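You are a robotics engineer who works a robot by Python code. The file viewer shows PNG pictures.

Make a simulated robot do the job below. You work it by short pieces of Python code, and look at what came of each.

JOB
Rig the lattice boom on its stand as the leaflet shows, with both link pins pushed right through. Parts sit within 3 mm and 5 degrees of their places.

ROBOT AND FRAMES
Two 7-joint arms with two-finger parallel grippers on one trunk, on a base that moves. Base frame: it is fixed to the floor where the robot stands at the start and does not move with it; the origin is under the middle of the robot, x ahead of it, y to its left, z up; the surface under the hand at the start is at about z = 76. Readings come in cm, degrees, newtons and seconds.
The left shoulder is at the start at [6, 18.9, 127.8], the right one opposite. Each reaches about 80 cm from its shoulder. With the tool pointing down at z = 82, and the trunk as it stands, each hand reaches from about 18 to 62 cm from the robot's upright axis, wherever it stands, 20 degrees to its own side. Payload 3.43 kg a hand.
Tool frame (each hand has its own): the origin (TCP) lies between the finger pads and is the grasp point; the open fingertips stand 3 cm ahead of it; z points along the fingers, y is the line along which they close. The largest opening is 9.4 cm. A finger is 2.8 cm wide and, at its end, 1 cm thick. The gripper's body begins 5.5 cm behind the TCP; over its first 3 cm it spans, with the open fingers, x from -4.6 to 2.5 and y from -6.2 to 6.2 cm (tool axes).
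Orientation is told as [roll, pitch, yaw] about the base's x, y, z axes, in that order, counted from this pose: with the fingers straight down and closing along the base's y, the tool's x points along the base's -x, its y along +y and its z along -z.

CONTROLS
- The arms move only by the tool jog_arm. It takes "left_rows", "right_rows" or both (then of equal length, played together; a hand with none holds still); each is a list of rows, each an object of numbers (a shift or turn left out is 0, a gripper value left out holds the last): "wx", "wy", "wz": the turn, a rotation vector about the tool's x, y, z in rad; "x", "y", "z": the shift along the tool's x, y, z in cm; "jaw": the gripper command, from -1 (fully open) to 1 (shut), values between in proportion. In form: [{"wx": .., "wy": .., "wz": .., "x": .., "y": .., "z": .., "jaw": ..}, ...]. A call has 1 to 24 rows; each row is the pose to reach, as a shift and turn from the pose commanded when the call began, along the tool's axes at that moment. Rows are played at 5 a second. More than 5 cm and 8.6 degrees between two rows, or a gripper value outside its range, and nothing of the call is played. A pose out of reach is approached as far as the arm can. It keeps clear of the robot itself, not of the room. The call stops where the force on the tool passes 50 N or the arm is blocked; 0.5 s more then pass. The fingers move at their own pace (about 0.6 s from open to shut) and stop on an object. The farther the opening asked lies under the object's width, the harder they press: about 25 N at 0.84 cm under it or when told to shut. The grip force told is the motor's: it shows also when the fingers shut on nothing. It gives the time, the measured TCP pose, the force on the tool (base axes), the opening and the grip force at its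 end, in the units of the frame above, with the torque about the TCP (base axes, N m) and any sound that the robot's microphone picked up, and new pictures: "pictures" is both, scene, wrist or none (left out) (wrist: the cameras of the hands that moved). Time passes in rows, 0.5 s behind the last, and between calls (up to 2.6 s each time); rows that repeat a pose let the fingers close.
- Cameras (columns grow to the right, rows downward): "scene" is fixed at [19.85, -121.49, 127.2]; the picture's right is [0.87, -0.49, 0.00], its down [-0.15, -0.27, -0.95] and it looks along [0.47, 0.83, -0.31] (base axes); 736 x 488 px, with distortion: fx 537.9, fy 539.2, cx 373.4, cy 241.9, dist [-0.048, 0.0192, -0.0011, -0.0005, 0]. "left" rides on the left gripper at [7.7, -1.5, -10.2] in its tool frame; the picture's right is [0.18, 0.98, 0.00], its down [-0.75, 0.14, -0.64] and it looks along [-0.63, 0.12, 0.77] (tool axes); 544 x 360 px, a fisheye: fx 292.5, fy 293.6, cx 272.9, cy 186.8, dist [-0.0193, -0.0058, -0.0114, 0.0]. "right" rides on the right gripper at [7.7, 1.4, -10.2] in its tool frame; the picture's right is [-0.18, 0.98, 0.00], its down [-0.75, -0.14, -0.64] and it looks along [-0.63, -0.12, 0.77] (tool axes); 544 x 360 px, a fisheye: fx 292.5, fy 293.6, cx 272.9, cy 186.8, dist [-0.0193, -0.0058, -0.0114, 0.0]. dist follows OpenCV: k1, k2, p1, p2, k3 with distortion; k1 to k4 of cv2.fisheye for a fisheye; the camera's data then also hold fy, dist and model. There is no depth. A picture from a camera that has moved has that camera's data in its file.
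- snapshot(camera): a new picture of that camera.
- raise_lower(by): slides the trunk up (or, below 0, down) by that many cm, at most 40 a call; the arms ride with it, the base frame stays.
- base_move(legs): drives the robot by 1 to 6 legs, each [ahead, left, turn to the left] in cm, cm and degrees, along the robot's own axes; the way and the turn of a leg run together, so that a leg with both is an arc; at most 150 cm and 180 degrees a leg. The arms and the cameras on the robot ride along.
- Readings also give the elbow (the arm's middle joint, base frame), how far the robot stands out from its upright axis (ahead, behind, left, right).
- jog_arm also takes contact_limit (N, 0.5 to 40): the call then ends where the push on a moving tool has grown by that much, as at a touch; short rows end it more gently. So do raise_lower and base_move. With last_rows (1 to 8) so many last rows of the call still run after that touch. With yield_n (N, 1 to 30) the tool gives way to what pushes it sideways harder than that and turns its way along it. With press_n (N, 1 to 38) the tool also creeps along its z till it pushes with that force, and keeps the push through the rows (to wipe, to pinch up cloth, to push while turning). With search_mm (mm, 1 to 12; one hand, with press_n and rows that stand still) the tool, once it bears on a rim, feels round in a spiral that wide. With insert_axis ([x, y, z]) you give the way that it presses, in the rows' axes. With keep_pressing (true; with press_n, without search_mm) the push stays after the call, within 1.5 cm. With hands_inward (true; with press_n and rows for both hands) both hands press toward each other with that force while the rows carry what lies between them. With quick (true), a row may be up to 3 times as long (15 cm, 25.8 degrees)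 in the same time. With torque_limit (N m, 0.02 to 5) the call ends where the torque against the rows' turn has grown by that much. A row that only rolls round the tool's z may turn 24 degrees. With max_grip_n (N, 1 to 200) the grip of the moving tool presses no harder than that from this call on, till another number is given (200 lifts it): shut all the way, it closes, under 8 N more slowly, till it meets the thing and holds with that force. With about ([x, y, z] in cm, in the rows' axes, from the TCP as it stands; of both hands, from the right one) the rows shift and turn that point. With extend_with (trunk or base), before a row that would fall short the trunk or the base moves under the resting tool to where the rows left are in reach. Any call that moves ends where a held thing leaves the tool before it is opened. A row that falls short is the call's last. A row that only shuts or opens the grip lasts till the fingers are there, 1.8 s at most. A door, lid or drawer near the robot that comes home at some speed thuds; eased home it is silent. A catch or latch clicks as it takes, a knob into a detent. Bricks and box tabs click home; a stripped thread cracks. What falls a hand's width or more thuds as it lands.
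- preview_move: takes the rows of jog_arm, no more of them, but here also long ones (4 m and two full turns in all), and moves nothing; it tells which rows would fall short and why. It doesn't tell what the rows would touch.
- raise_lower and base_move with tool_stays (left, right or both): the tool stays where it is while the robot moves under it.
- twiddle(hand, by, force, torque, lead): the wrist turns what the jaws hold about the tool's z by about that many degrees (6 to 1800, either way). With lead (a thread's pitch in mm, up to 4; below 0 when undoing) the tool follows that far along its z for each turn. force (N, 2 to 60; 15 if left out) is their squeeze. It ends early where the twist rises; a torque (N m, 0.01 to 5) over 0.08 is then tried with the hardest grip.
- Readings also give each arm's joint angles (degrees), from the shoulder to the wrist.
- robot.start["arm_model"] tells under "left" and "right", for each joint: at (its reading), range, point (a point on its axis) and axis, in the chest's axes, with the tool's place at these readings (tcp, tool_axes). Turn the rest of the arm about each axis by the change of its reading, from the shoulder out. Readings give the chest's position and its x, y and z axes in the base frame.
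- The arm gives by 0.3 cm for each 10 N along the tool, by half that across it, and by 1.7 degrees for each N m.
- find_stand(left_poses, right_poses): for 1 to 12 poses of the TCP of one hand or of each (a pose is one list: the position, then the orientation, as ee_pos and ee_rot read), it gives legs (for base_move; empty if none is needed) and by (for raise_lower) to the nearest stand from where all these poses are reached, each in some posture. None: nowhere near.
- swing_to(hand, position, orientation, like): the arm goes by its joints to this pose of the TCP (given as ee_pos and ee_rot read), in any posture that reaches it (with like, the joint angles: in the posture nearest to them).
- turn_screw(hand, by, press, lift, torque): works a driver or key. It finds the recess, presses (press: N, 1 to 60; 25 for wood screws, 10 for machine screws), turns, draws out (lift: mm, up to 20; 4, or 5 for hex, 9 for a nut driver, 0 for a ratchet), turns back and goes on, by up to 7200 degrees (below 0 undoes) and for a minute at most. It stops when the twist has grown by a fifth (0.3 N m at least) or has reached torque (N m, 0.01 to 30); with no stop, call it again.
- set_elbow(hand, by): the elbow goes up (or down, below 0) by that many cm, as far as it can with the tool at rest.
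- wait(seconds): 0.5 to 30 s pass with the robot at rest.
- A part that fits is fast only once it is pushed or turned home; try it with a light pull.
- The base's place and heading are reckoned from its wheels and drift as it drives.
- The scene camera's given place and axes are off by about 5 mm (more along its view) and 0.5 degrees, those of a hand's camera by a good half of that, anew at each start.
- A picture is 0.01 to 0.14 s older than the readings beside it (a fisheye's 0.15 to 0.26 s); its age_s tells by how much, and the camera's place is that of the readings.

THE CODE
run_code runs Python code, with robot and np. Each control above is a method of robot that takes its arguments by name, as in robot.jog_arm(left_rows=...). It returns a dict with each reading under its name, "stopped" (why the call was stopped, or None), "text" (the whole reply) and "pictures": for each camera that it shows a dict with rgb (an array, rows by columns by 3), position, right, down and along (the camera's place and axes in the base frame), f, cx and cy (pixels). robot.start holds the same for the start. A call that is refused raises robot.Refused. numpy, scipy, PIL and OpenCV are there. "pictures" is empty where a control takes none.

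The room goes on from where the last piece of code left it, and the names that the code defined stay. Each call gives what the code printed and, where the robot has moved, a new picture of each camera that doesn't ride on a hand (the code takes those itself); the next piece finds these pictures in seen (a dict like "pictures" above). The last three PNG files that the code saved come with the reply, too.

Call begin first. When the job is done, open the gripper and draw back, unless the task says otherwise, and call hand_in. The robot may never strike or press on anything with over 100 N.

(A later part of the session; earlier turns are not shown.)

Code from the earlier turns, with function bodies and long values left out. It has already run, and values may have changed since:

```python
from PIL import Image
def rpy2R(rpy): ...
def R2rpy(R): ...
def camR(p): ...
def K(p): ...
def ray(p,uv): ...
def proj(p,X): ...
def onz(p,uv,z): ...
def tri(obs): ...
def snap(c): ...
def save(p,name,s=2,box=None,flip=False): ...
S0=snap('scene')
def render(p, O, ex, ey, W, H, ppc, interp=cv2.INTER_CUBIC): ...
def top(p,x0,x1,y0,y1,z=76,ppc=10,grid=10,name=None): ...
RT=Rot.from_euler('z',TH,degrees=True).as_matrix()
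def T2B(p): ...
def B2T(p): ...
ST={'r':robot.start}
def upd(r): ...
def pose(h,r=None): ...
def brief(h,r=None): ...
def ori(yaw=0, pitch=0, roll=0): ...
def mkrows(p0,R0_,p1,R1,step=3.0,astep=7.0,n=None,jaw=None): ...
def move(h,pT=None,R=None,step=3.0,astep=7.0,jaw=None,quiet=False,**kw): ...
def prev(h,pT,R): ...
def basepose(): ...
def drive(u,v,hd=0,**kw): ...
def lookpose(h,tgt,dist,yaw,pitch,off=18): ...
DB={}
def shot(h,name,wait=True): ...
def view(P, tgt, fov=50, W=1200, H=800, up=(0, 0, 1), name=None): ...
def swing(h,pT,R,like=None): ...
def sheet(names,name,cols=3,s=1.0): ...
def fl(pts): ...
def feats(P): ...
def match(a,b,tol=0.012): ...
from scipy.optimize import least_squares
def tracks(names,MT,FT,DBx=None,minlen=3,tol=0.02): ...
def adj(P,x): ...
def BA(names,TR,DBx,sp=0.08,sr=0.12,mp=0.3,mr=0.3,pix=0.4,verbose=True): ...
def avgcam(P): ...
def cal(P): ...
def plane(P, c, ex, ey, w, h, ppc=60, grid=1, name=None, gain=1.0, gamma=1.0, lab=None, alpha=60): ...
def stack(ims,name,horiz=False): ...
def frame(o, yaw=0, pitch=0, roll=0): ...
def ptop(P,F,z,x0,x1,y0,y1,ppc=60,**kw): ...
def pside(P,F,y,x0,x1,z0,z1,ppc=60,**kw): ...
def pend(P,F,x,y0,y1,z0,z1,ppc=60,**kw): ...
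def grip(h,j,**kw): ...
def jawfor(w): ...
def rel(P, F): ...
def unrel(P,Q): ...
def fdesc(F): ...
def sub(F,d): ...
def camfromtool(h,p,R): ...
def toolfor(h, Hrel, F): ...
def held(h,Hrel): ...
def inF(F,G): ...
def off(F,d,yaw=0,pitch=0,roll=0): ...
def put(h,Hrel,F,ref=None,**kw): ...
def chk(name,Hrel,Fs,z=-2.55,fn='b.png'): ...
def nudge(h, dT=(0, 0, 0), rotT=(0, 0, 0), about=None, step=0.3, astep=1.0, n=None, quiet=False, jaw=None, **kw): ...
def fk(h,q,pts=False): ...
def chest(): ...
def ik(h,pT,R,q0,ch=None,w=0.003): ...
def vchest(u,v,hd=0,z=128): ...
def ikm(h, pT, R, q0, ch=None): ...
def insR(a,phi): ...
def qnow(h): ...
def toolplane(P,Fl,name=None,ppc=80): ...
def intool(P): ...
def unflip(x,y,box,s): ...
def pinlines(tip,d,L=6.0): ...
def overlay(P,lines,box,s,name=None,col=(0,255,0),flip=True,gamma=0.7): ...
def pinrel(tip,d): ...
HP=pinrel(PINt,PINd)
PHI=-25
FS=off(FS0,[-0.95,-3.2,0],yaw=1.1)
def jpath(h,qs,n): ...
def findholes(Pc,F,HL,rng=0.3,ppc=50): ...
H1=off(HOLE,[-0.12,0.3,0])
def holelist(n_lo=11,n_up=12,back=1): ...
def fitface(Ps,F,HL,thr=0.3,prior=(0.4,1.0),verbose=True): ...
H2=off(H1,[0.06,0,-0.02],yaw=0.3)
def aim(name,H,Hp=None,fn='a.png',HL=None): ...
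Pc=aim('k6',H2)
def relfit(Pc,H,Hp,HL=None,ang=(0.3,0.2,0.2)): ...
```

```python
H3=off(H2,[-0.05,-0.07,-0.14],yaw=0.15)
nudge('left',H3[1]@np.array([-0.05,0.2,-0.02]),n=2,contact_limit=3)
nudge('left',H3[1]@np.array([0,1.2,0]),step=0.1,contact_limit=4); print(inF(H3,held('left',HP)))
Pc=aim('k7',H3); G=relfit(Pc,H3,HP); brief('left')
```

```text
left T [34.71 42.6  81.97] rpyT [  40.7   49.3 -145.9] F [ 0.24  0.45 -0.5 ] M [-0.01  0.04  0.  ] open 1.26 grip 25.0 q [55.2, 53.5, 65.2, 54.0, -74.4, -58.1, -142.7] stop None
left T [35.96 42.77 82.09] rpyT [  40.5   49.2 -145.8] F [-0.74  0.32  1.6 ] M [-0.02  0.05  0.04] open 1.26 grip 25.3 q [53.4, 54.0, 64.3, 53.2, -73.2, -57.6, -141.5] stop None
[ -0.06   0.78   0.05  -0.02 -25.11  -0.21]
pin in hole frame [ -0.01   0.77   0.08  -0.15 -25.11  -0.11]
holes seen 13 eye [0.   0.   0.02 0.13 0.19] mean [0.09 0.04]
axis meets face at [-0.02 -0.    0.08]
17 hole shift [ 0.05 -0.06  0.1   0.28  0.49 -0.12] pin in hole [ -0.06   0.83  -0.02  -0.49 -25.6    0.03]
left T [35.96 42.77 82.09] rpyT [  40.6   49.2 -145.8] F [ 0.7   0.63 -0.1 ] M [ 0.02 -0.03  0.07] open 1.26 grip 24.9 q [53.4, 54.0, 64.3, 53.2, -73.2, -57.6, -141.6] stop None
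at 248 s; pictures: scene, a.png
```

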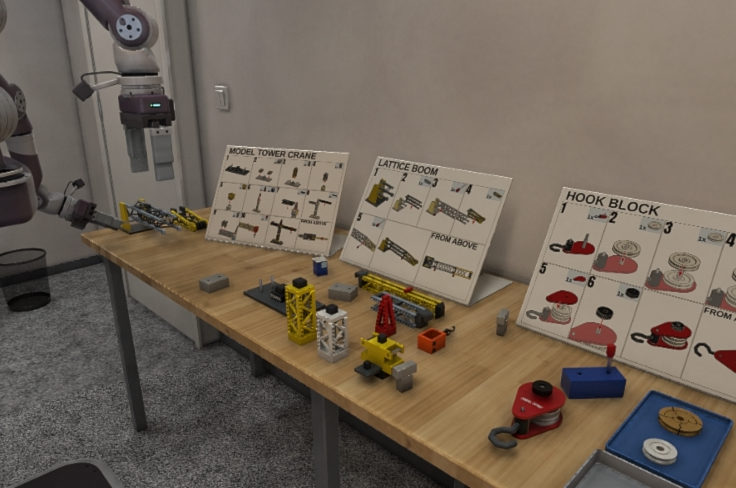

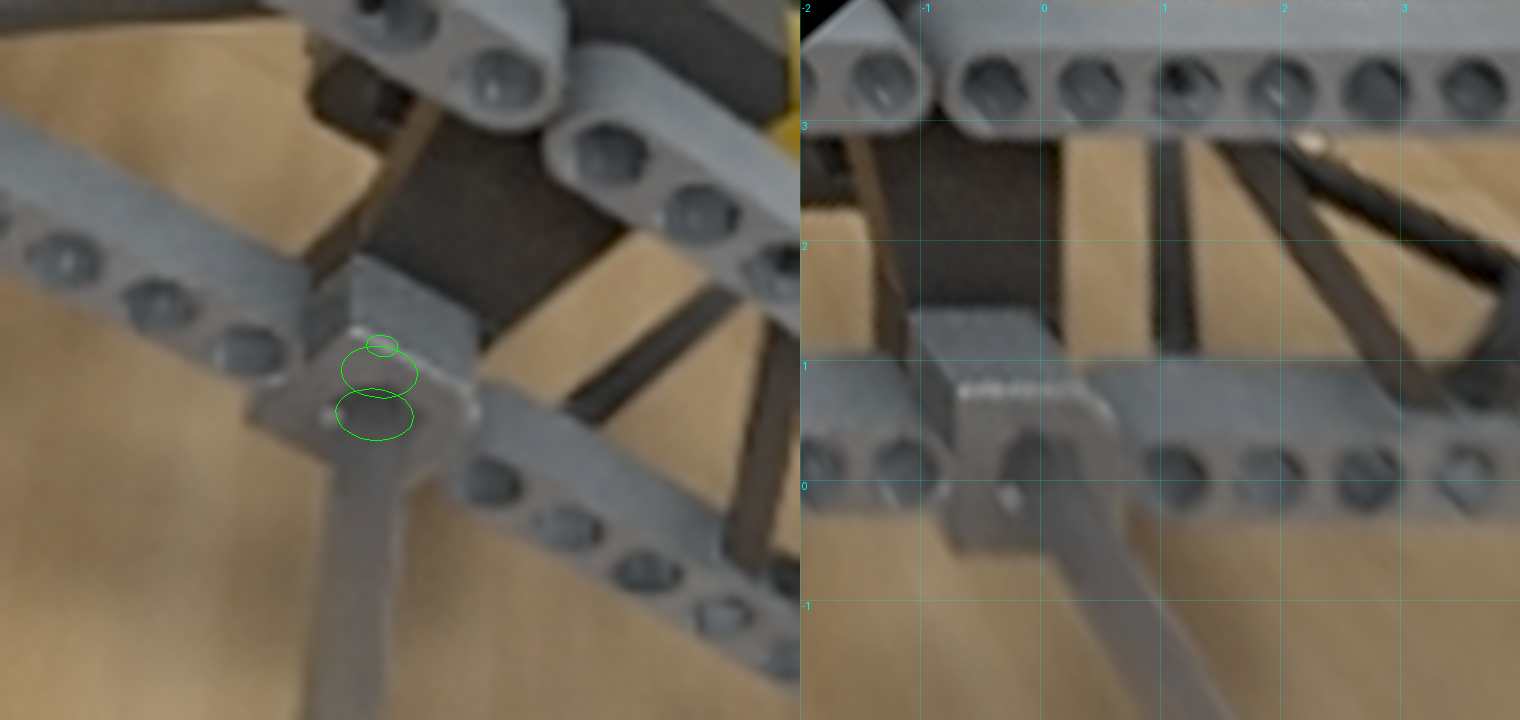

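```python
nudge('left',H3[1]@np.array([0,2.7,0]),step=0.15,contact_limit=6); print(inF(H3,held('left',HP)))
P=shot('left','k8'); G=relfit(cal(P),H3,HP); brief('left'); save(P,'a.png',6,box=(180,0,380,170))
```

```text
left T [38.52 42.78 82.11] rpyT [  40.6   49.2 -145.9] F [-0.63 -0.02 -0.5 ] M [-0.01 -0.01  0.01] open 1.26 grip 25.1 q [50.1, 56.1, 61.8, 50.9, -71.5, -56.2, -138.6] stop None
[  0.02   3.34   0.08  -0.21 -25.16  -0.17]
9 hole shift [ 0.14  0.08  0.03 -0.14  0.1  -0.  ] pin in hole [ -0.2    3.26   0.06  -0.11 -25.16  -0.04]
left T [38.51 42.79 82.1 ] rpyT [  40.6   49.4 -145.9] F [0.25 0.14 0.6 ] M [-0.04 -0.02  0.  ] open 1.26 grip 25.1 q [50.1, 56.2, 61.8, 50.8, -71.5, -56.2, -138.7] stop None
at 252 s; pictures: scene, a.png
```

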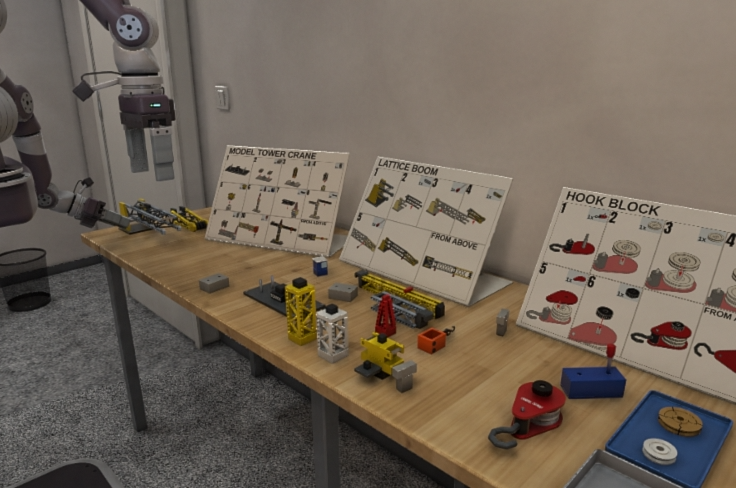

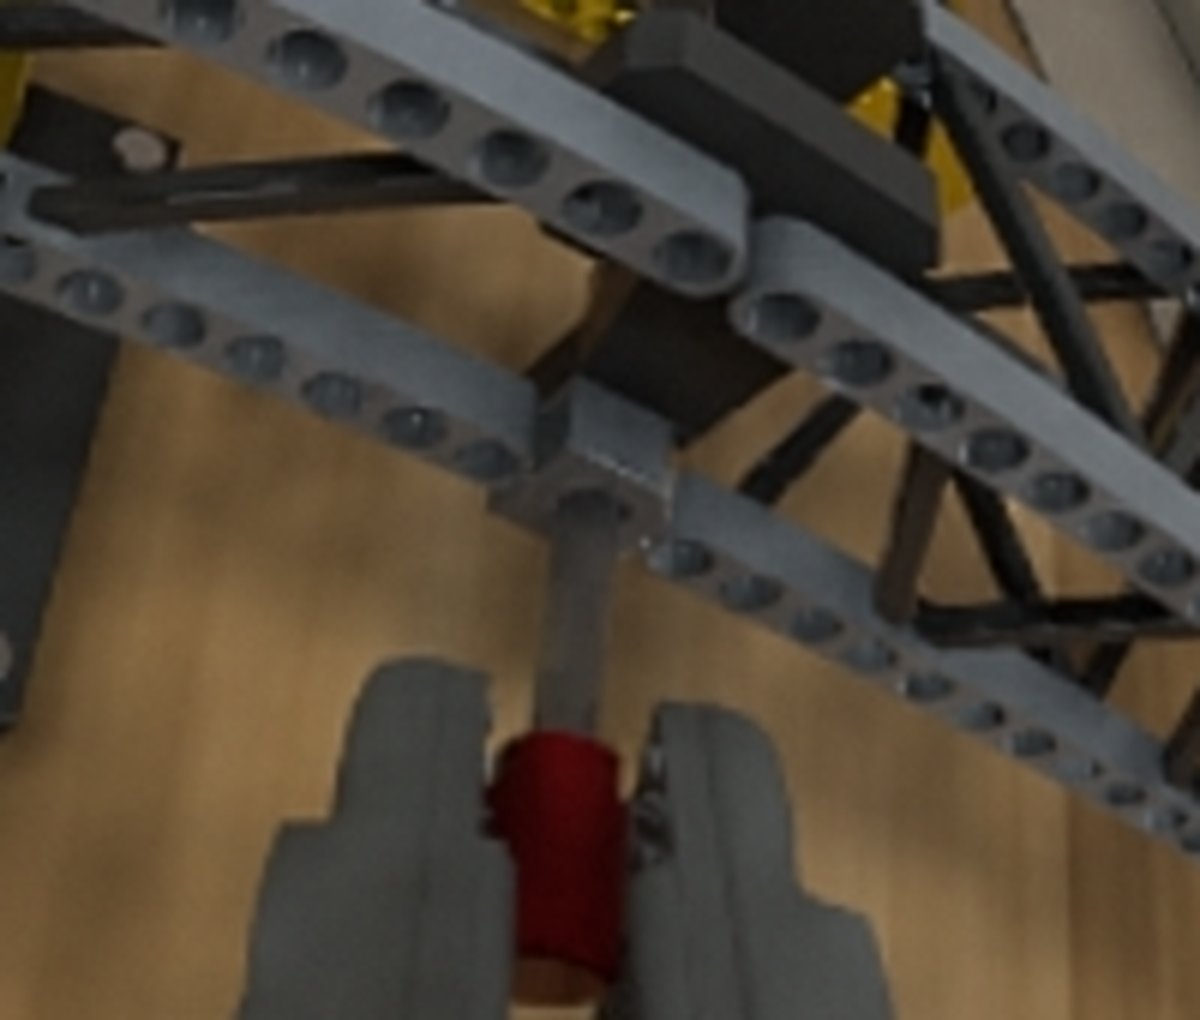

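```python
nudge('left',H3[1]@np.array([0,1.8,0]),step=0.1,contact_limit=6); print(inF(H3,held('left',HP)))
P=shot('left','k9'); G=relfit(cal(P),H3,HP); brief('left'); save(P,'a.png',6,box=(180,0,380,170))
```

```text
left T [40.46 42.75 82.09] rpyT [  40.6   49.3 -145.8] F [0.18 0.26 0.1 ] M [ 0.01 -0.01  0.03] open 1.26 grip 24.9 q [47.8, 57.8, 59.8, 49.1, -70.6, -55.1, -136.4] stop None
[  0.1    5.29   0.07  -0.15 -25.11  -0.08]
6 hole shift [ 0.18  0.1   0.06  0.    0.44 -0.01] pin in hole [ -0.16   5.2    0.03  -0.2  -25.47  -0.02]
left T [40.47 42.75 82.09] rpyT [  40.6   49.4 -145.8] F [0.48 0.59 0.5 ] M [-0.03 -0.03  0.03] open 1.26 grip 25.1 q [47.8, 57.9, 59.8, 49.1, -70.6, -55.1, -136.4] stop None
at 256 s; pictures: scene, a.png
```

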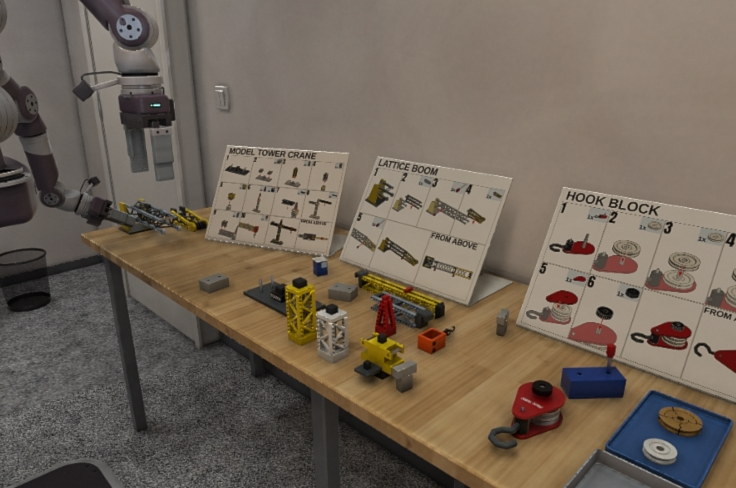

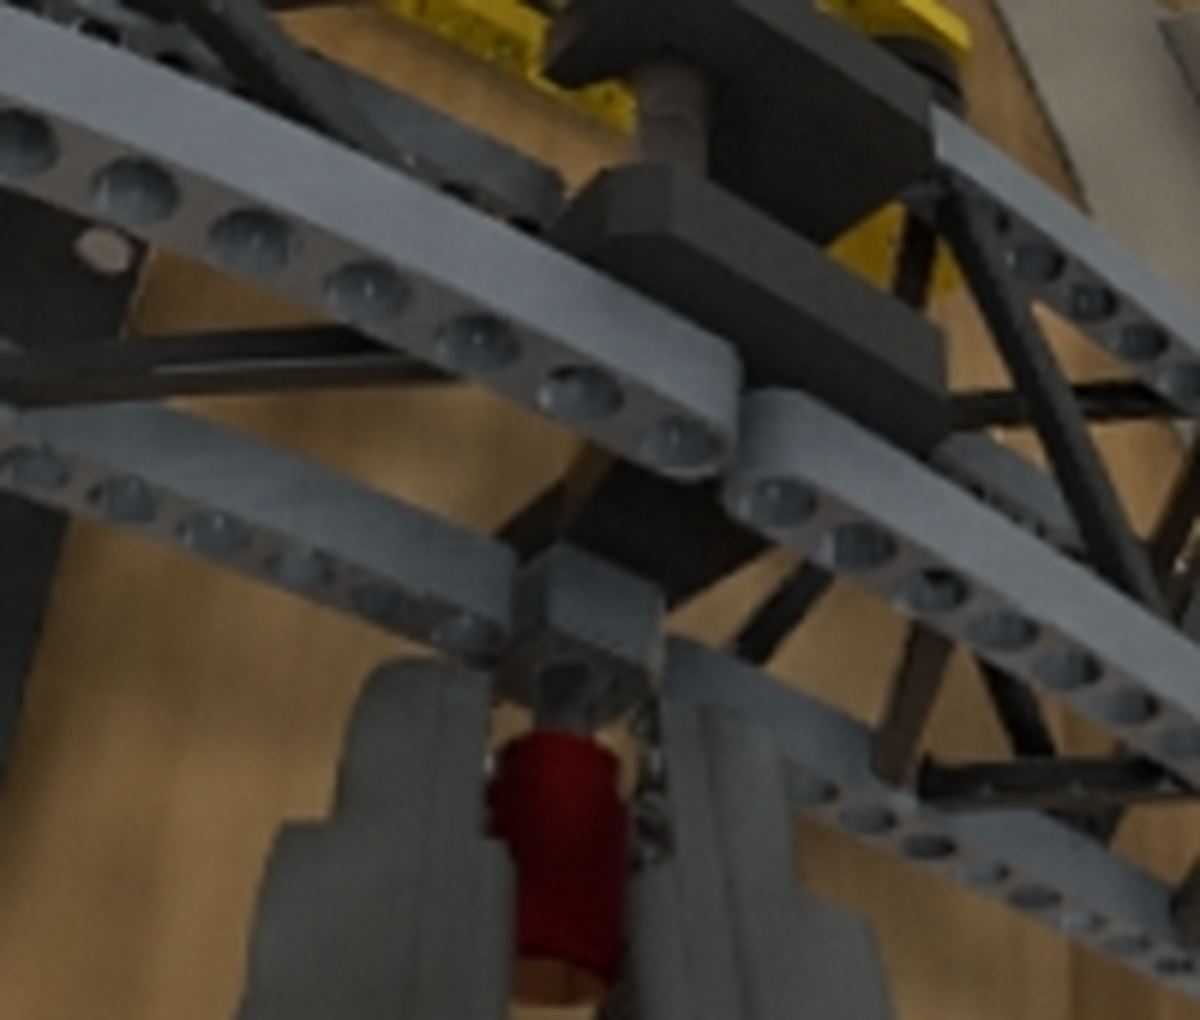

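```python
r=upd(robot.jog_arm(left_rows=[dict(jaw=float(jawfor(w))) for w in [1.0,1.3,1.7,2.2,2.2]])); brief('left')
nudge('left',H3[1]@np.array([0,-1.1,0]),step=0.3,contact_limit=4)
shot('left','k10'); y0=inF(H3,held('left',HP)); print(y0)
grip('left',1,max_grip_n=20)
shot('left','k11')
nudge('left',H3[1]@np.array([0,1.1,0]),step=0.08,contact_limit=6); print(inF(H3,held('left',HP))-y0)
shot('left','k12'); brief('left')
stack([Image.fromarray(DB[n]['rgb'][60:190,225:325]).resize((500,650),Image.LANCZOS).point(lambda v:255*(v/255)**0.6) for n in ('k10','k11','k12')],'a.png',True)
```

```text
left T [40.51 42.72 82.06] rpyT [  40.6   49.1 -145.9] F [-0.67  0.2   0.1 ] M [-0.02  0.03 -0.01] open 2.17 grip 0.2 q [47.7, 57.9, 59.6, 49.1, -70.7, -54.9, -136.1] stop None
left T [39.47 42.7  82.02] rpyT [  40.6   49.1 -145.9] F [-0.52  0.36 -0.5 ] M [-0.03 -0.01  0.01] open 2.17 grip 0.0 q [48.9, 56.9, 60.8, 50.1, -71.1, -55.6, -137.4] stop None
[  0.16   4.29  -0.03  -0.17 -25.22  -0.27]
left T [39.42 42.69 82.  ] rpyT [  40.5   49.  -145.9] F [ 0.27 -0.5  -0.3 ] M [-0.   -0.01 -0.01] open 1.3 grip 16.5 q [49.0, 56.9, 60.8, 50.1, -71.3, -55.5, -137.2] stop None
left T [40.12 42.82 82.01] rpyT [  40.6   48.8 -145.9] F [-5.51  0.04  0.6 ] M [-0.01  0.07 -0.03] open 1.27 grip 17.0 q [48.0, 57.7, 59.8, 49.4, -71.0, -54.9, -136.0] stop None
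[-0.12  0.65 -0.04  0.12 -0.16 -0.28]
left T [40.12 42.82 82.01] rpyT [  40.6   48.8 -145.9] F [-4.34  0.12  0.1 ] M [-0.02  0.02 -0.01] open 1.27 grip 16.7 q [48.0, 57.7, 59.7, 49.3, -71.1, -54.9, -136.0] stop None
at 264 s; pictures: scene, a.png
```

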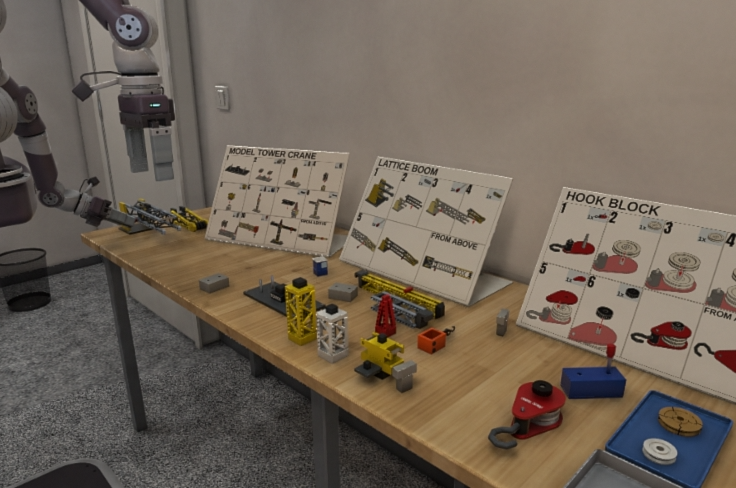

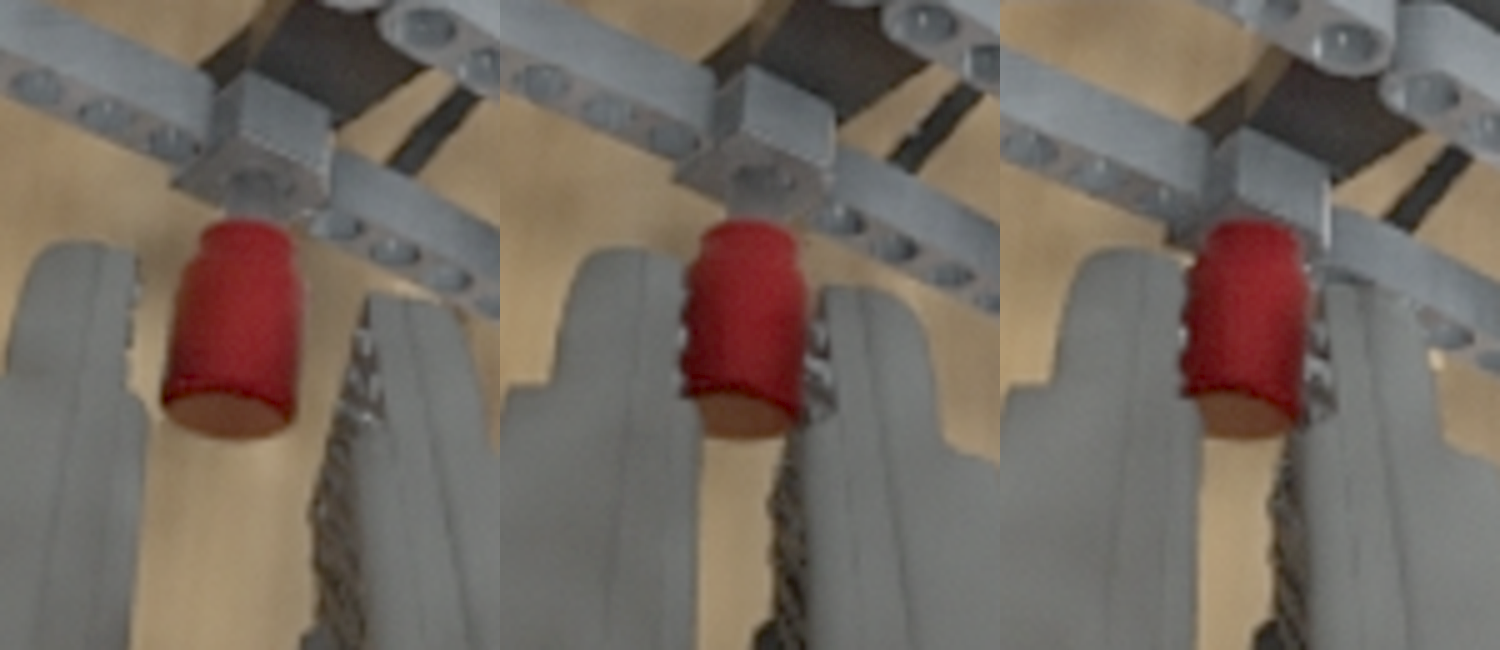

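```python
r=nudge('left',H3[1]@np.array([0,0.3,0]),step=0.05,contact_limit=6); print(inF(H3,held('left',HP))-y0); print([l for l in r['text'].split('\n') if 'sound' in l or 'click' in l])
shot('left','k13'); brief('left')
nudge('left',H3[1]@np.array([0,-0.25,0]),n=3)
shot('left','k14'); brief('left')
stack([Image.fromarray(DB[n]['rgb'][60:190,225:325]).resize((500,650),Image.LANCZOS).point(lambda v:255*(v/255)**0.6) for n in ('k12','k13','k14')],'a.png',True)
```

```text
left T [40.12 42.84 82.02] rpyT [  40.5   48.6 -146. ] F [-2.    0.27  0.5 ] M [0.01 0.03 0.02] open 1.3 grip 17.4 q [48.0, 57.6, 59.7, 49.5, -71.2, -54.7, -135.8] stop stopped in row 6 (left hand): the force on the tool changed by as much as was asked; the commanded pose now lies on the row's line, as far along as the tool got
[-0.14  0.65 -0.06  0.19 -0.21 -0.51]
[]
left T [40.12 42.84 82.  ] rpyT [  40.3   49.  -146.2] F [-2.79 -0.65  1.1 ] M [ 0.01  0.03 -0.03] open 1.3 grip 17.8 q [48.0, 57.7, 59.8, 49.3, -71.1, -54.9, -136.3] stop None
left T [40.05 42.81 82.11] rpyT [  40.2   49.1 -146.1] F [ 0.42  0.71 -0.4 ] M [-0.01  0.    0.03] open 1.3 grip 17.0 q [48.2, 57.4, 60.2, 49.5, -70.9, -55.0, -136.7] stop None
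left T [40.04 42.79 82.09] rpyT [  40.2   49.  -146.1] F [ 0.2  -0.37 -0.6 ] M [ 0.02  0.03 -0.01] open 1.3 grip 17.9 q [48.2, 57.4, 60.2, 49.5, -70.9, -55.0, -136.6] stop None
at 268 s; pictures: scene, a.png
```

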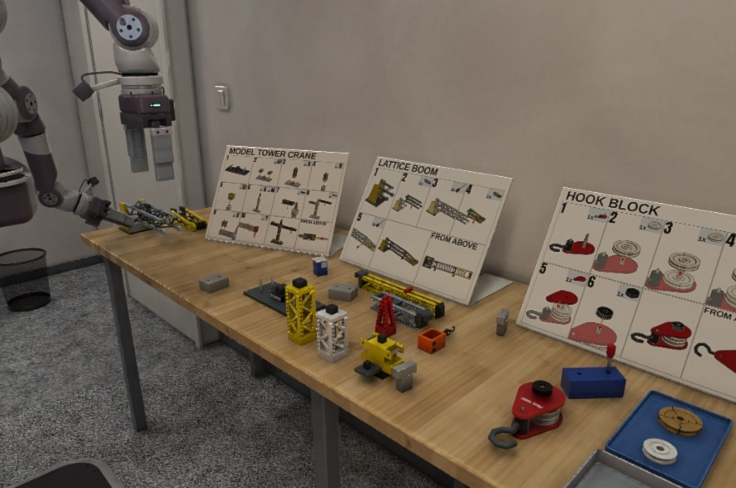

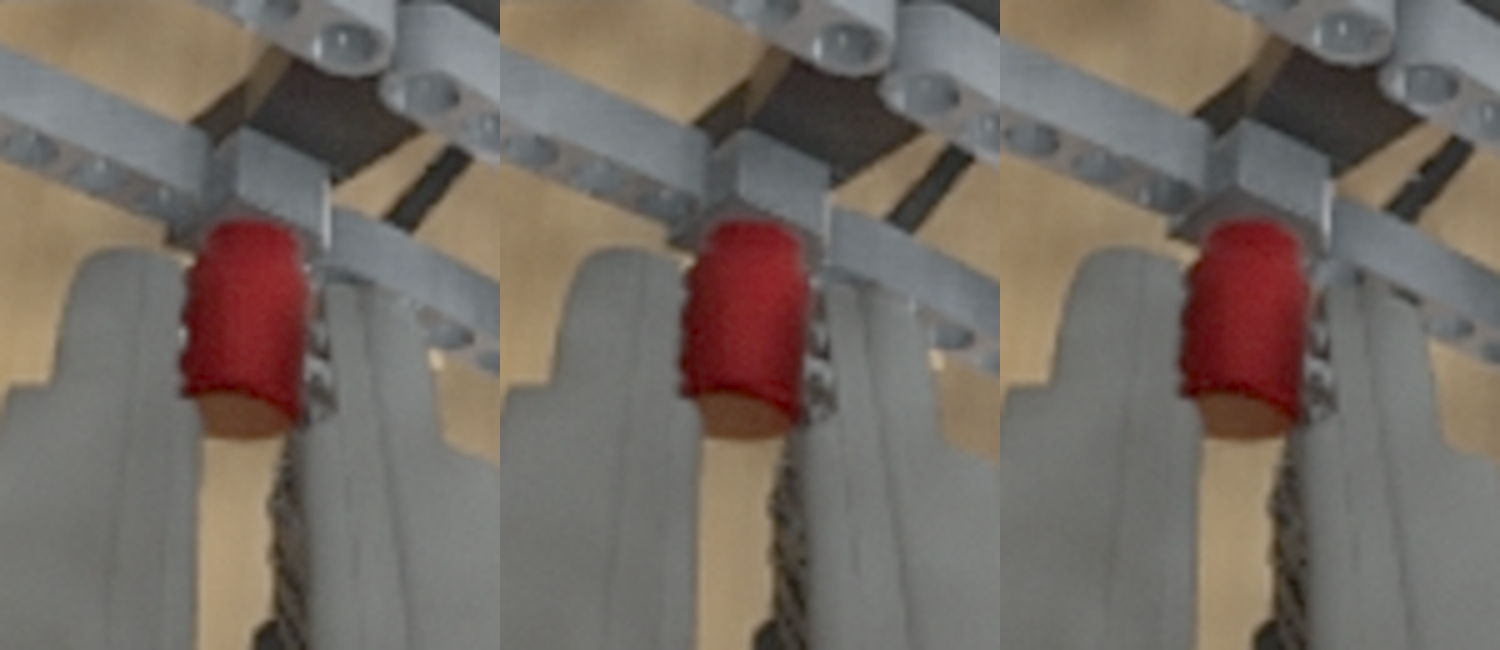

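```python
nudge('left',H3[1]@np.array([0,0.22,0]),step=0.04,contact_limit=4)
shot('left','k15'); brief('left')
r=upd(robot.jog_arm(left_rows=[dict(jaw=float(jawfor(w))) for w in [1.0,1.3,1.7,2.2,2.8,2.8]])); brief('left')
shot('left','k16')
nudge('left',H3[1]@np.array([0,-3.5,0.0]),step=0.5,contact_limit=4)
shot('left','k17')
stack([Image.fromarray(DB[n]['rgb'][y:y+130,225:325]).resize((500,650),Image.LANCZOS).point(lambda v:255*(v/255)**0.6) for n,y in (('k15',60),('k16',60),('k17',20))],'a.png',True)
```

```text
left T [40.15 42.75 82.05] rpyT [  40.3   49.  -146.1] F [-1.46 -0.72  0.7 ] M [ 0.01 -0.   -0.03] open 1.3 grip 16.6 q [48.0, 57.6, 60.0, 49.4, -70.8, -54.9, -136.4] stop None
left T [40.15 42.76 82.05] rpyT [  40.3   49.  -146.1] F [-1.99 -0.05 -1.1 ] M [-0.03  0.04 -0.03] open 1.3 grip 17.2 q [48.0, 57.6, 59.9, 49.4, -70.9, -54.9, -136.4] stop None
left T [40.18 42.74 82.05] rpyT [  40.6   49.2 -145.7] F [-0.47 -0.9  -0.2 ] M [ 0.01 -0.    0.01] open 2.79 grip 0.0 q [48.0, 57.6, 60.1, 49.3, -70.6, -55.1, -136.6] stop None
left T [36.68 42.75 82.01] rpyT [  40.6   49.2 -145.6] F [0.4 0.3 0.6] M [-0.03  0.01 -0.01] open 2.79 grip 0.1 q [52.5, 54.6, 63.7, 52.3, -72.8, -57.2, -140.5] stop None
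at 275 s; pictures: scene, a.png
```

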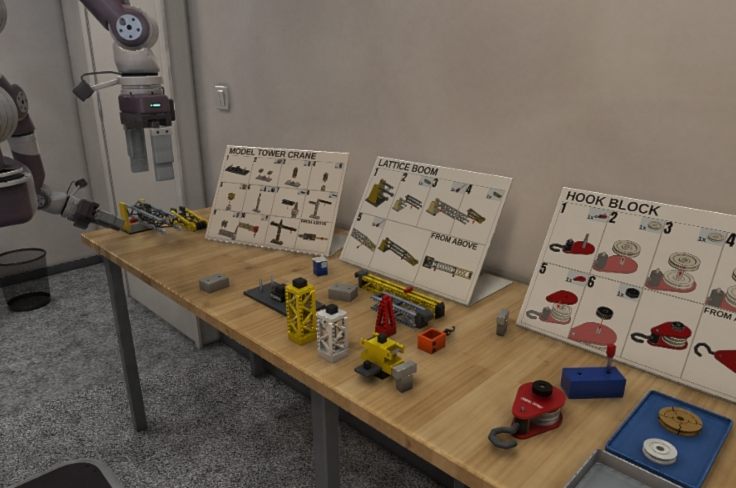

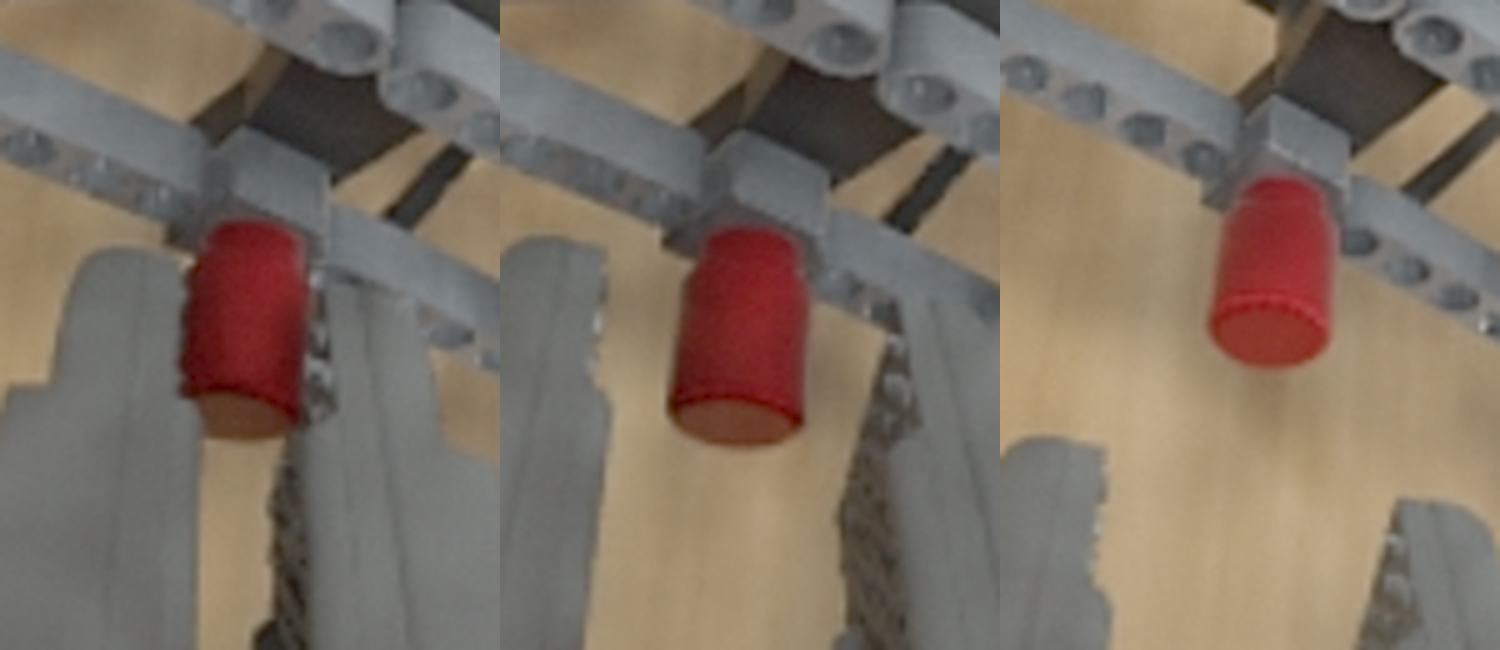

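```python
move('left',[32,42.5,100],None,step=2.5,contact_limit=6)
grip('left',-1,max_grip_n=200)
q,e,m=ikm('left',[36,40,104],ori(0,0),np.array([30,30,20,100,0,30,-30.])); print(q,e)
rows=jpath('left',[q],24); print(robot.preview_move(left_rows=rows)['text'])
```

```text
left T [ 31.85  42.47 100.02] rpyT [  40.6   49.2 -145.7] F [-0.15 -0.16 -0.8 ] M [0.   0.01 0.02] open 2.79 grip 0.0 q [59.5, 11.5, 66.4, 86.2, -84.0, -57.3, -132.4] stop None
left T [ 31.91  42.48 100.06] rpyT [  40.7   49.1 -145.8] F [ 0.38 -0.84  1.  ] M [-0.    0.03  0.02] open 9.44 grip 0.1 q [59.4, 11.5, 66.2, 86.2, -84.1, -57.2, -132.2] stop None
[ 27.31  34.26   4.56 101.87   0.05  39.36 -28.06] 0.00015805793479394784
   [34.28 47.92 99.89] [ 0.78  0.03 -0.63]
   [ 35.54  51.64 100.21] [ 0.65  0.21 -0.73]
   [ 35.89  52.88 100.8 ] [ 0.48  0.32 -0.82]
   [ 35.83  51.27 101.48] [ 0.3   0.31 -0.9 ]
   [ 35.79  46.84 102.39] [ 0.13  0.2  -0.97]
   [ 36.  40. 104.] [-0. -0. -1.]
every row is in reach
at 284 s; pictures: scene
```

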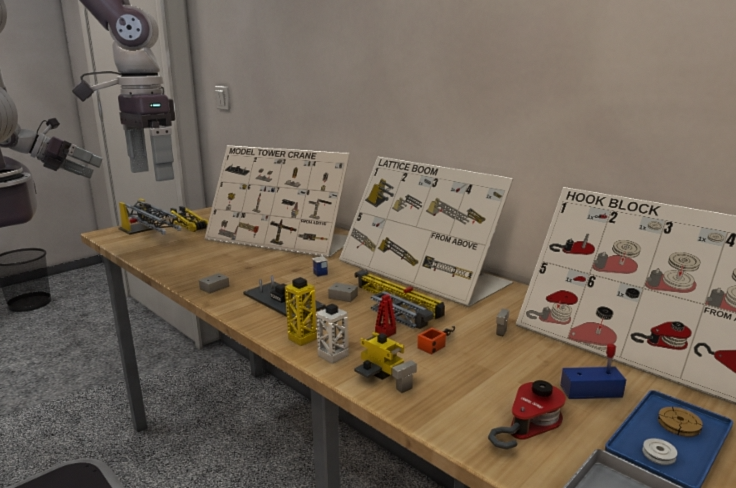

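```python
r=upd(robot.jog_arm(left_rows=rows)); brief('left')
for b in [(2,14,120),(2,18,115),(4,16,115)]:
    for pt in [(62.3,43,79.5),(62.3,43,98),(47.2,20,84.3)]:
        print(b,pt,*ikm('left',pt,ori(90,0),np.array([10,70,25,50,0,35,80.]),vchest(b[0],b[1],0,b[2])))
```

```text
left T [ 36.48  40.   103.87] rpyT [-0.1  0.3  0.1] F [ 0.3 -0.4 -0.4] M [-0.02 -0.   -0.02] open 9.44 grip 0.0 q [27.1, 33.6, 6.6, 100.1, -0.1, 40.0, -27.6] stop None
(2, 14, 120) (62.3, 43, 79.5) [ 10.68 101.76  -9.34  32.78   0.08  54.88  79.28] 0.007583399896489879 0.11764122085328665
(2, 14, 120) (62.3, 43, 98) [ 10.7   70.62 -12.23  66.22   0.08  55.    79.25] 0.8581037394970653 7.105427357601002e-15
(2, 14, 120) (47.2, 20, 84.3) [-17.94  55.49  21.47  84.27   0.28  18.83 107.67] 2.3743837384074773e-05 36.17123331814217
(2, 18, 115) (62.3, 43, 79.5) [ 6.57 86.12 -4.5  49.26  0.09 49.2  83.37] 0.0014215332563732937 5.802002999580054
(2, 18, 115) (62.3, 43, 98) [  6.59  62.52 -12.26  73.64   0.08  55.    83.36] 2.040137226534776 7.105427357601002e-15
(2, 18, 115) (47.2, 20, 84.3) [-23.04  49.93  18.65  86.53   0.22  24.93 112.83] 3.716673683666106e-05 30.06689845909707
(4, 16, 115) (62.3, 43, 79.5) [ 8.96 80.25 -0.33 56.45  0.09 43.72 80.97] 0.0004766352990708708 11.27822737328394
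(4, 16, 115) (62.3, 43, 98) [  8.98  60.99 -12.23  75.86   0.08  55.    80.97] 0.8102955447605529 5.400124791776761e-13
(4, 16, 115) (47.2, 20, 84.3) [-21.53  46.08  21.52  91.99   0.27  20.45 111.27] 7.35862965630986e-05 34.55151098783141
at 289 s; pictures: scene
```

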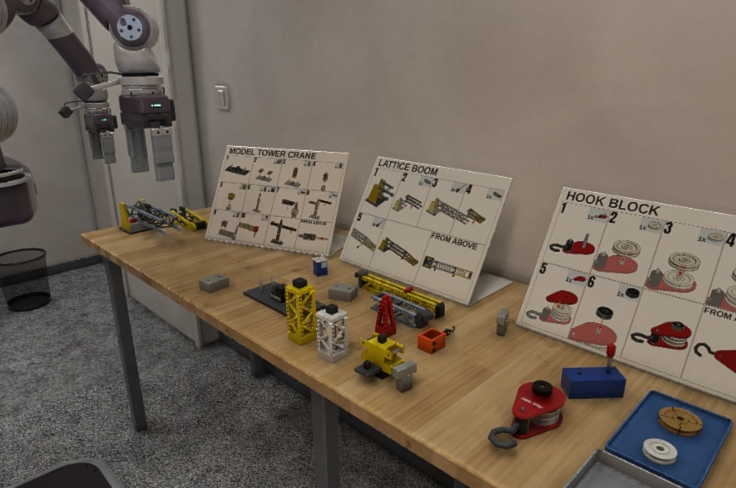

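```python
print('leg foot',B2T(onz(S0,[(137,430),(146,428)],0)))
print('base corner at start',onz(S0,[(135,468),(143,485),(100,461)],20),onz(S0,[(135,468),(143,485),(100,461)],30))
print(ST['r']['stands out'],basepose())
for b in [(7,20,120),(7,20,125),(8,22,120),(8,22,125)]:
    for pt in [(62.3,43,79.5),(62.3,43,92),(47.2,20,84.3)]:
        print(b,pt,*ikm('left',pt,ori(90,0),np.array([10,70,25,50,0,35,80.]),vchest(b[0],b[1],0,b[2])))
```

```text
leg foot [[41.43 54.43  0.  ]
 [44.3  53.22  0.  ]]
base corner at start [[21.18 17.15 20.  ]
 [22.26  9.17 20.  ]
 [12.66 24.96 20.  ]] [[21.05  4.21 30.  ]
 [22.03 -3.02 30.  ]
 [13.33 11.3  30.  ]]
[48.6, 26.4, 44.1, 40.1] [-6.38  2.07  0.8 ]
(7, 20, 120) (62.3, 43, 79.5) [ 4.93 79.34  7.23 59.61  0.13 33.89 84.96] 8.42729897327601e-05 21.105146301704707
(7, 20, 120) (62.3, 43, 92) [ 4.95 61.31  3.93 75.48  0.11 39.36 84.97] 0.0001808112347037901 15.642822332924574
(7, 20, 120) (47.2, 20, 84.3) [-28.62  51.81  25.42  87.75   0.37  15.06 118.26] 2.91013916351912e-06 39.937983958195176
(7, 20, 125) (62.3, 43, 79.5) [ 4.92 89.68  5.62 50.08  0.12 34.7  84.97] 0.00011376184713090477 20.296208349240473
(7, 20, 125) (62.3, 43, 92) [ 4.94 67.51  6.15 70.29  0.12 36.12 84.96] 0.00010950259478461831 18.875834478185716
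(7, 20, 125) (47.2, 20, 84.3) [-28.64  59.8   27.23  80.26   0.44  12.74 118.2 ] 0.00012487318292868702 42.25731106838949
(8, 22, 120) (62.3, 43, 79.5) [ 2.67 76.63  9.61 62.65  0.14 31.19 87.2 ] 5.116865778588553e-05 23.810713433421608
(8, 22, 120) (62.3, 43, 92) [ 2.69 58.86  5.74 78.38  0.12 37.1  87.21] 0.00012105610119053153 17.897946595632277
(8, 22, 120) (47.2, 20, 84.3) [-31.89  51.84  25.54  87.27   0.37  15.37 121.53] 3.1484960625115883e-06 39.629689228477204
(8, 22, 125) (62.3, 43, 79.5) [ 2.67 86.52  8.45 53.52  0.14 31.59 87.21] 6.237027239539742e-05 23.41281602554749
(8, 22, 125) (62.3, 43, 92) [ 2.68 65.03  8.15 73.17  0.13 33.73 87.2 ] 7.129494417373896e-05 21.27020839353912
(8, 22, 125) (47.2, 20, 84.3) [-31.9   59.74  27.55  79.63   0.43  13.11 121.48] 0.0001609092109507745 41.8926183219316
at 289 s; pictures: none, as the robot has not moved
```

```python
r=upd(robot.raise_lower(by=5))
move('left',[30,22,108],ori(0,0))
r=drive(6.5,20); brief('left'); print(B2T(chest()[0]))
move('left',[50,38,100],ori(90,0),astep=8)
P=shot('left','t1'); Pc=cal(P); save(P,'b.png',2.5,flip=True)
ptop(Pc,FS,0.36,-8,14,-6,6,ppc=60,gamma=0.7,name='a.png')
```

```text
left T [ 29.88  21.86 108.16] rpyT [ 0.1 -0.1  0.1] F [-0.67  0.2   0.5 ] M [ 0.01  0.02 -0.03] open 9.44 grip 0.2 q [1.7, 16.6, 14.2, 124.5, 0.1, 24.5, -2.4] stop None
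base [ 6.7  19.79  0.1 ] None
left T [ 43.02  39.54 108.28] rpyT [-0.2 -0.1 -0.7] F [-0.13 -0.8  -0.2 ] M [-0.04  0.02 -0.01] open 9.44 grip 0.1 q [1.8, 16.6, 14.2, 124.4, 0.3, 24.6, -2.7] stop None
[  6.85  19.82 124.64]
left T [50.04 37.87 99.77] rpyT [ 0.   0.  90.2] F [-0.11 -1.11  0.8 ] M [ 0.   -0.02  0.  ] open 9.44 grip 0.0 q [-1.0, 36.1, 16.6, 106.0, 0.1, 21.1, 91.0] stop None
at 298 s; pictures: scene, b.png, a.png
```

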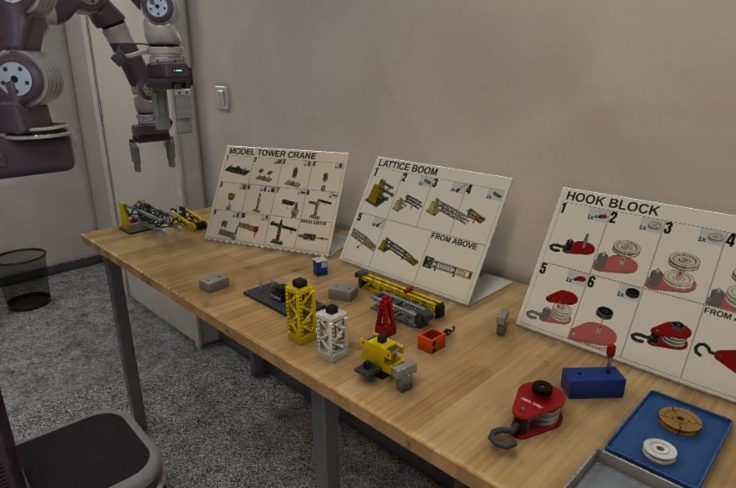

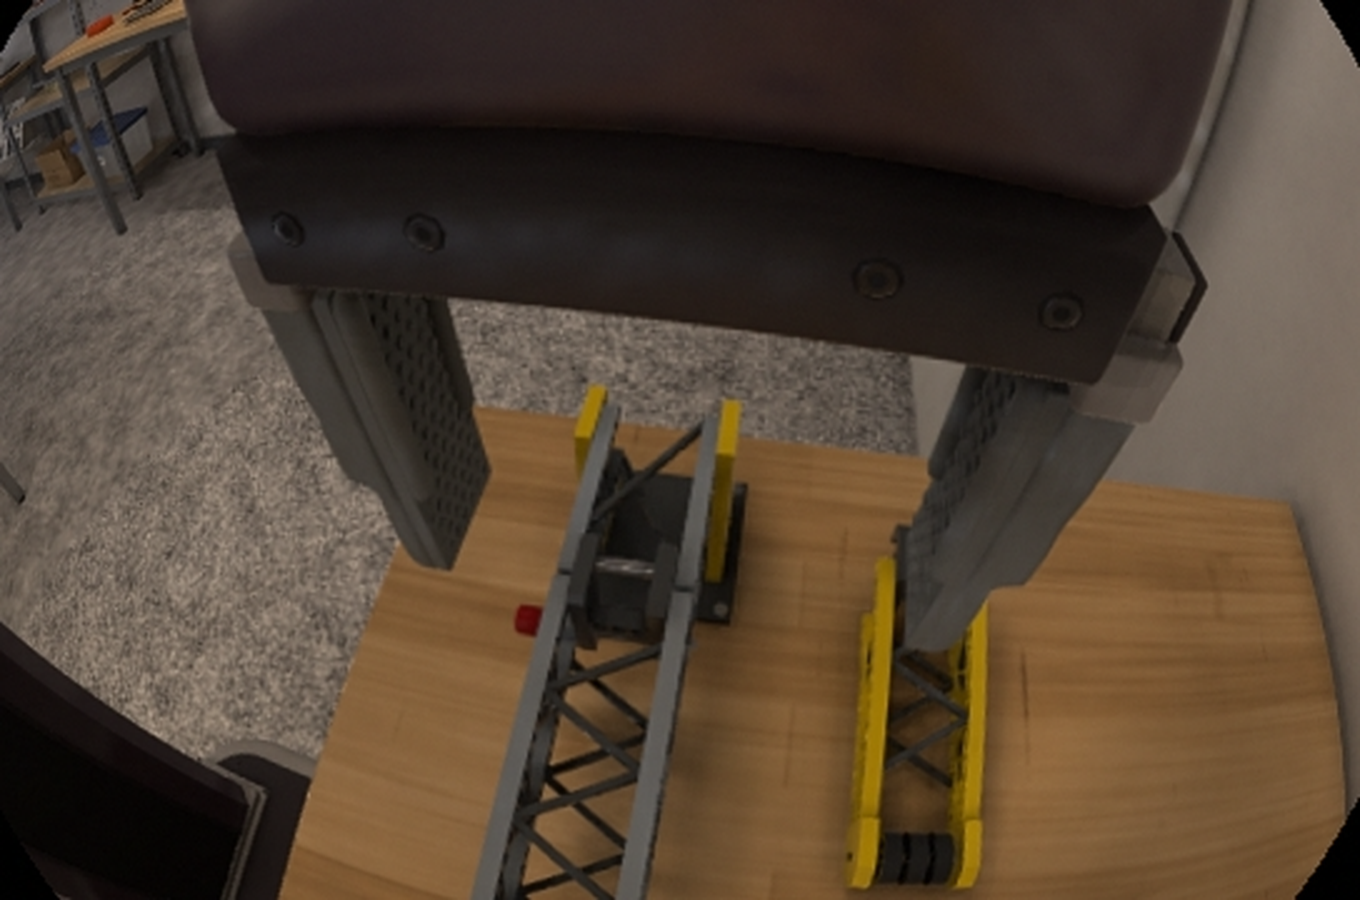

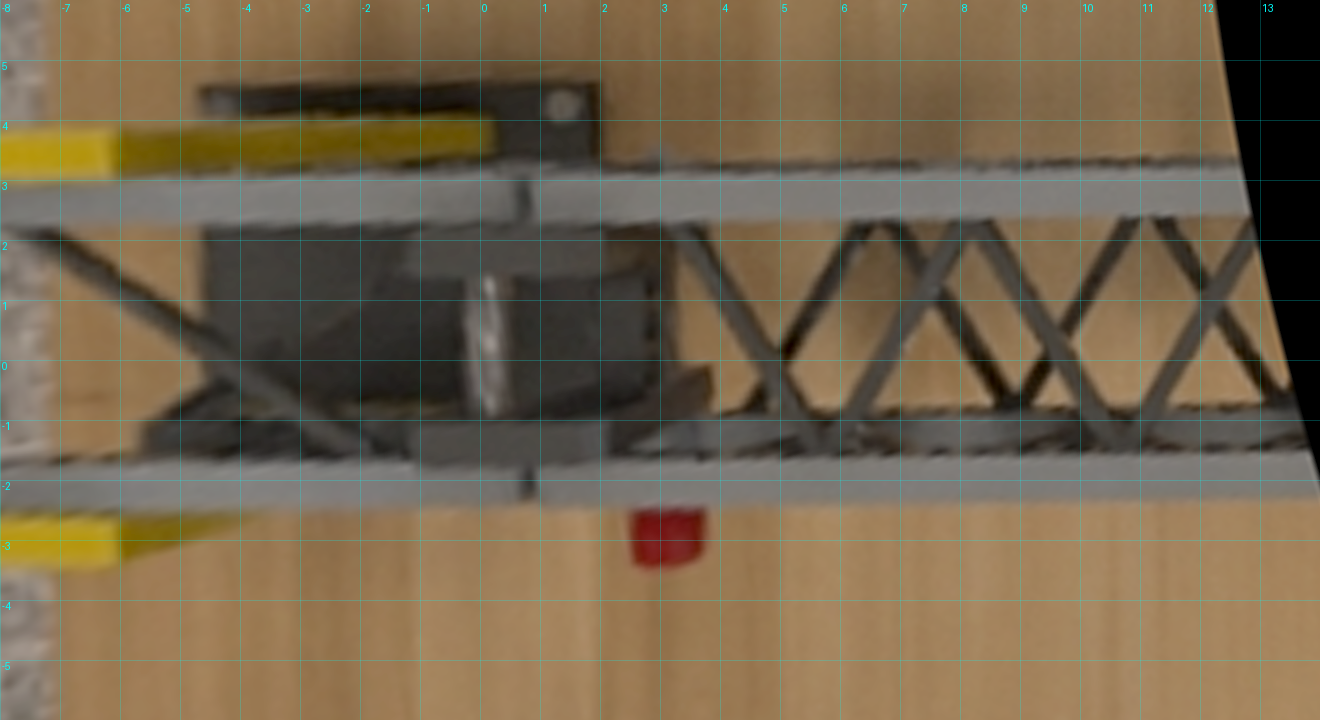

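```python
FS=off(FS,[-0.07,0.33,0],yaw=0.75); print(fdesc(FS))
FE=sub(FS,[17.6,0,0]); print(fdesc(FE))
YW=fdesc(FS)[3]
move('left',[53,42,93],ori(90,0)); shot('left','t2')
move('left',[62,42,93],ori(90,0)); shot('left','t3')
move('left',[61,40,96],ori(20,12),astep=8); shot('left','t4')
move('left',[47.4,27,95],ori(90+YW,0),astep=8); shot('left','t5')
move('left',[47.4,22,91],ori(90+YW,0),astep=8); shot('left','t6')
stack([ptop(cal(DB['t2']),FS,-3.2,-2,6,-5,5,ppc=70,gamma=0.6)]+[ptop(cal(DB[n]),FE,0.36,-5,3,-5,5,ppc=70,gamma=0.7) for n in ['t5','t6']],'a.png',True)
FY=frame([62,49,76],0)
stack([ptop(cal(DB[n]),FY,3.5,-3,19,-5,5,ppc=60,gamma=0.7) for n in ['t3','t4']],'b.png')
```

```text
[46.78 44.12 84.6   1.95  0.    0.  ]
[47.38 26.53 84.6   1.95  0.    0.  ]
left T [52.6  42.26 93.  ] rpyT [ 0.1  0.  90.1] F [-0.11  0.34  0.  ] M [-0.01 -0.02  0.02] open 9.44 grip 0.0 q [5.1, 49.4, 17.4, 94.6, -0.1, 18.6, 85.0] stop None
left T [62.27 41.9  92.98] rpyT [ 0.2  0.  89.9] F [ 0.54  0.05 -0.2 ] M [-0.01 -0.04  0.04] open 9.44 grip 0.1 q [3.7, 64.2, 7.8, 71.3, -0.2, 36.7, 86.5] stop None
left T [61.15 39.88 95.99] rpyT [  0.  -11.8  20. ] F [ 0.45 -0.24  0.6 ] M [-0.03  0.01  0.  ] open 9.44 grip 0.0 q [-0.3, 51.0, 14.0, 86.3, -13.2, 18.0, 32.5] stop None
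left T [47.23 26.95 95.27] rpyT [ 0.  -0.2 91.7] F [-0.24  0.59  0.4 ] M [0.02 0.   0.03] open 9.44 grip 0.1 q [-18.7, 38.8, 25.6, 100.0, -0.4, 15.6, 110.9] stop None
left T [47.31 22.08 90.93] rpyT [-0.3  0.  91.8] F [-0.04  0.22  0.  ] M [0.01 0.01 0.04] open 9.44 grip 0.1 q [-25.5, 47.7, 25.5, 92.1, -0.2, 14.4, 117.6] stop None
at 309 s; pictures: scene, a.png, b.png
```

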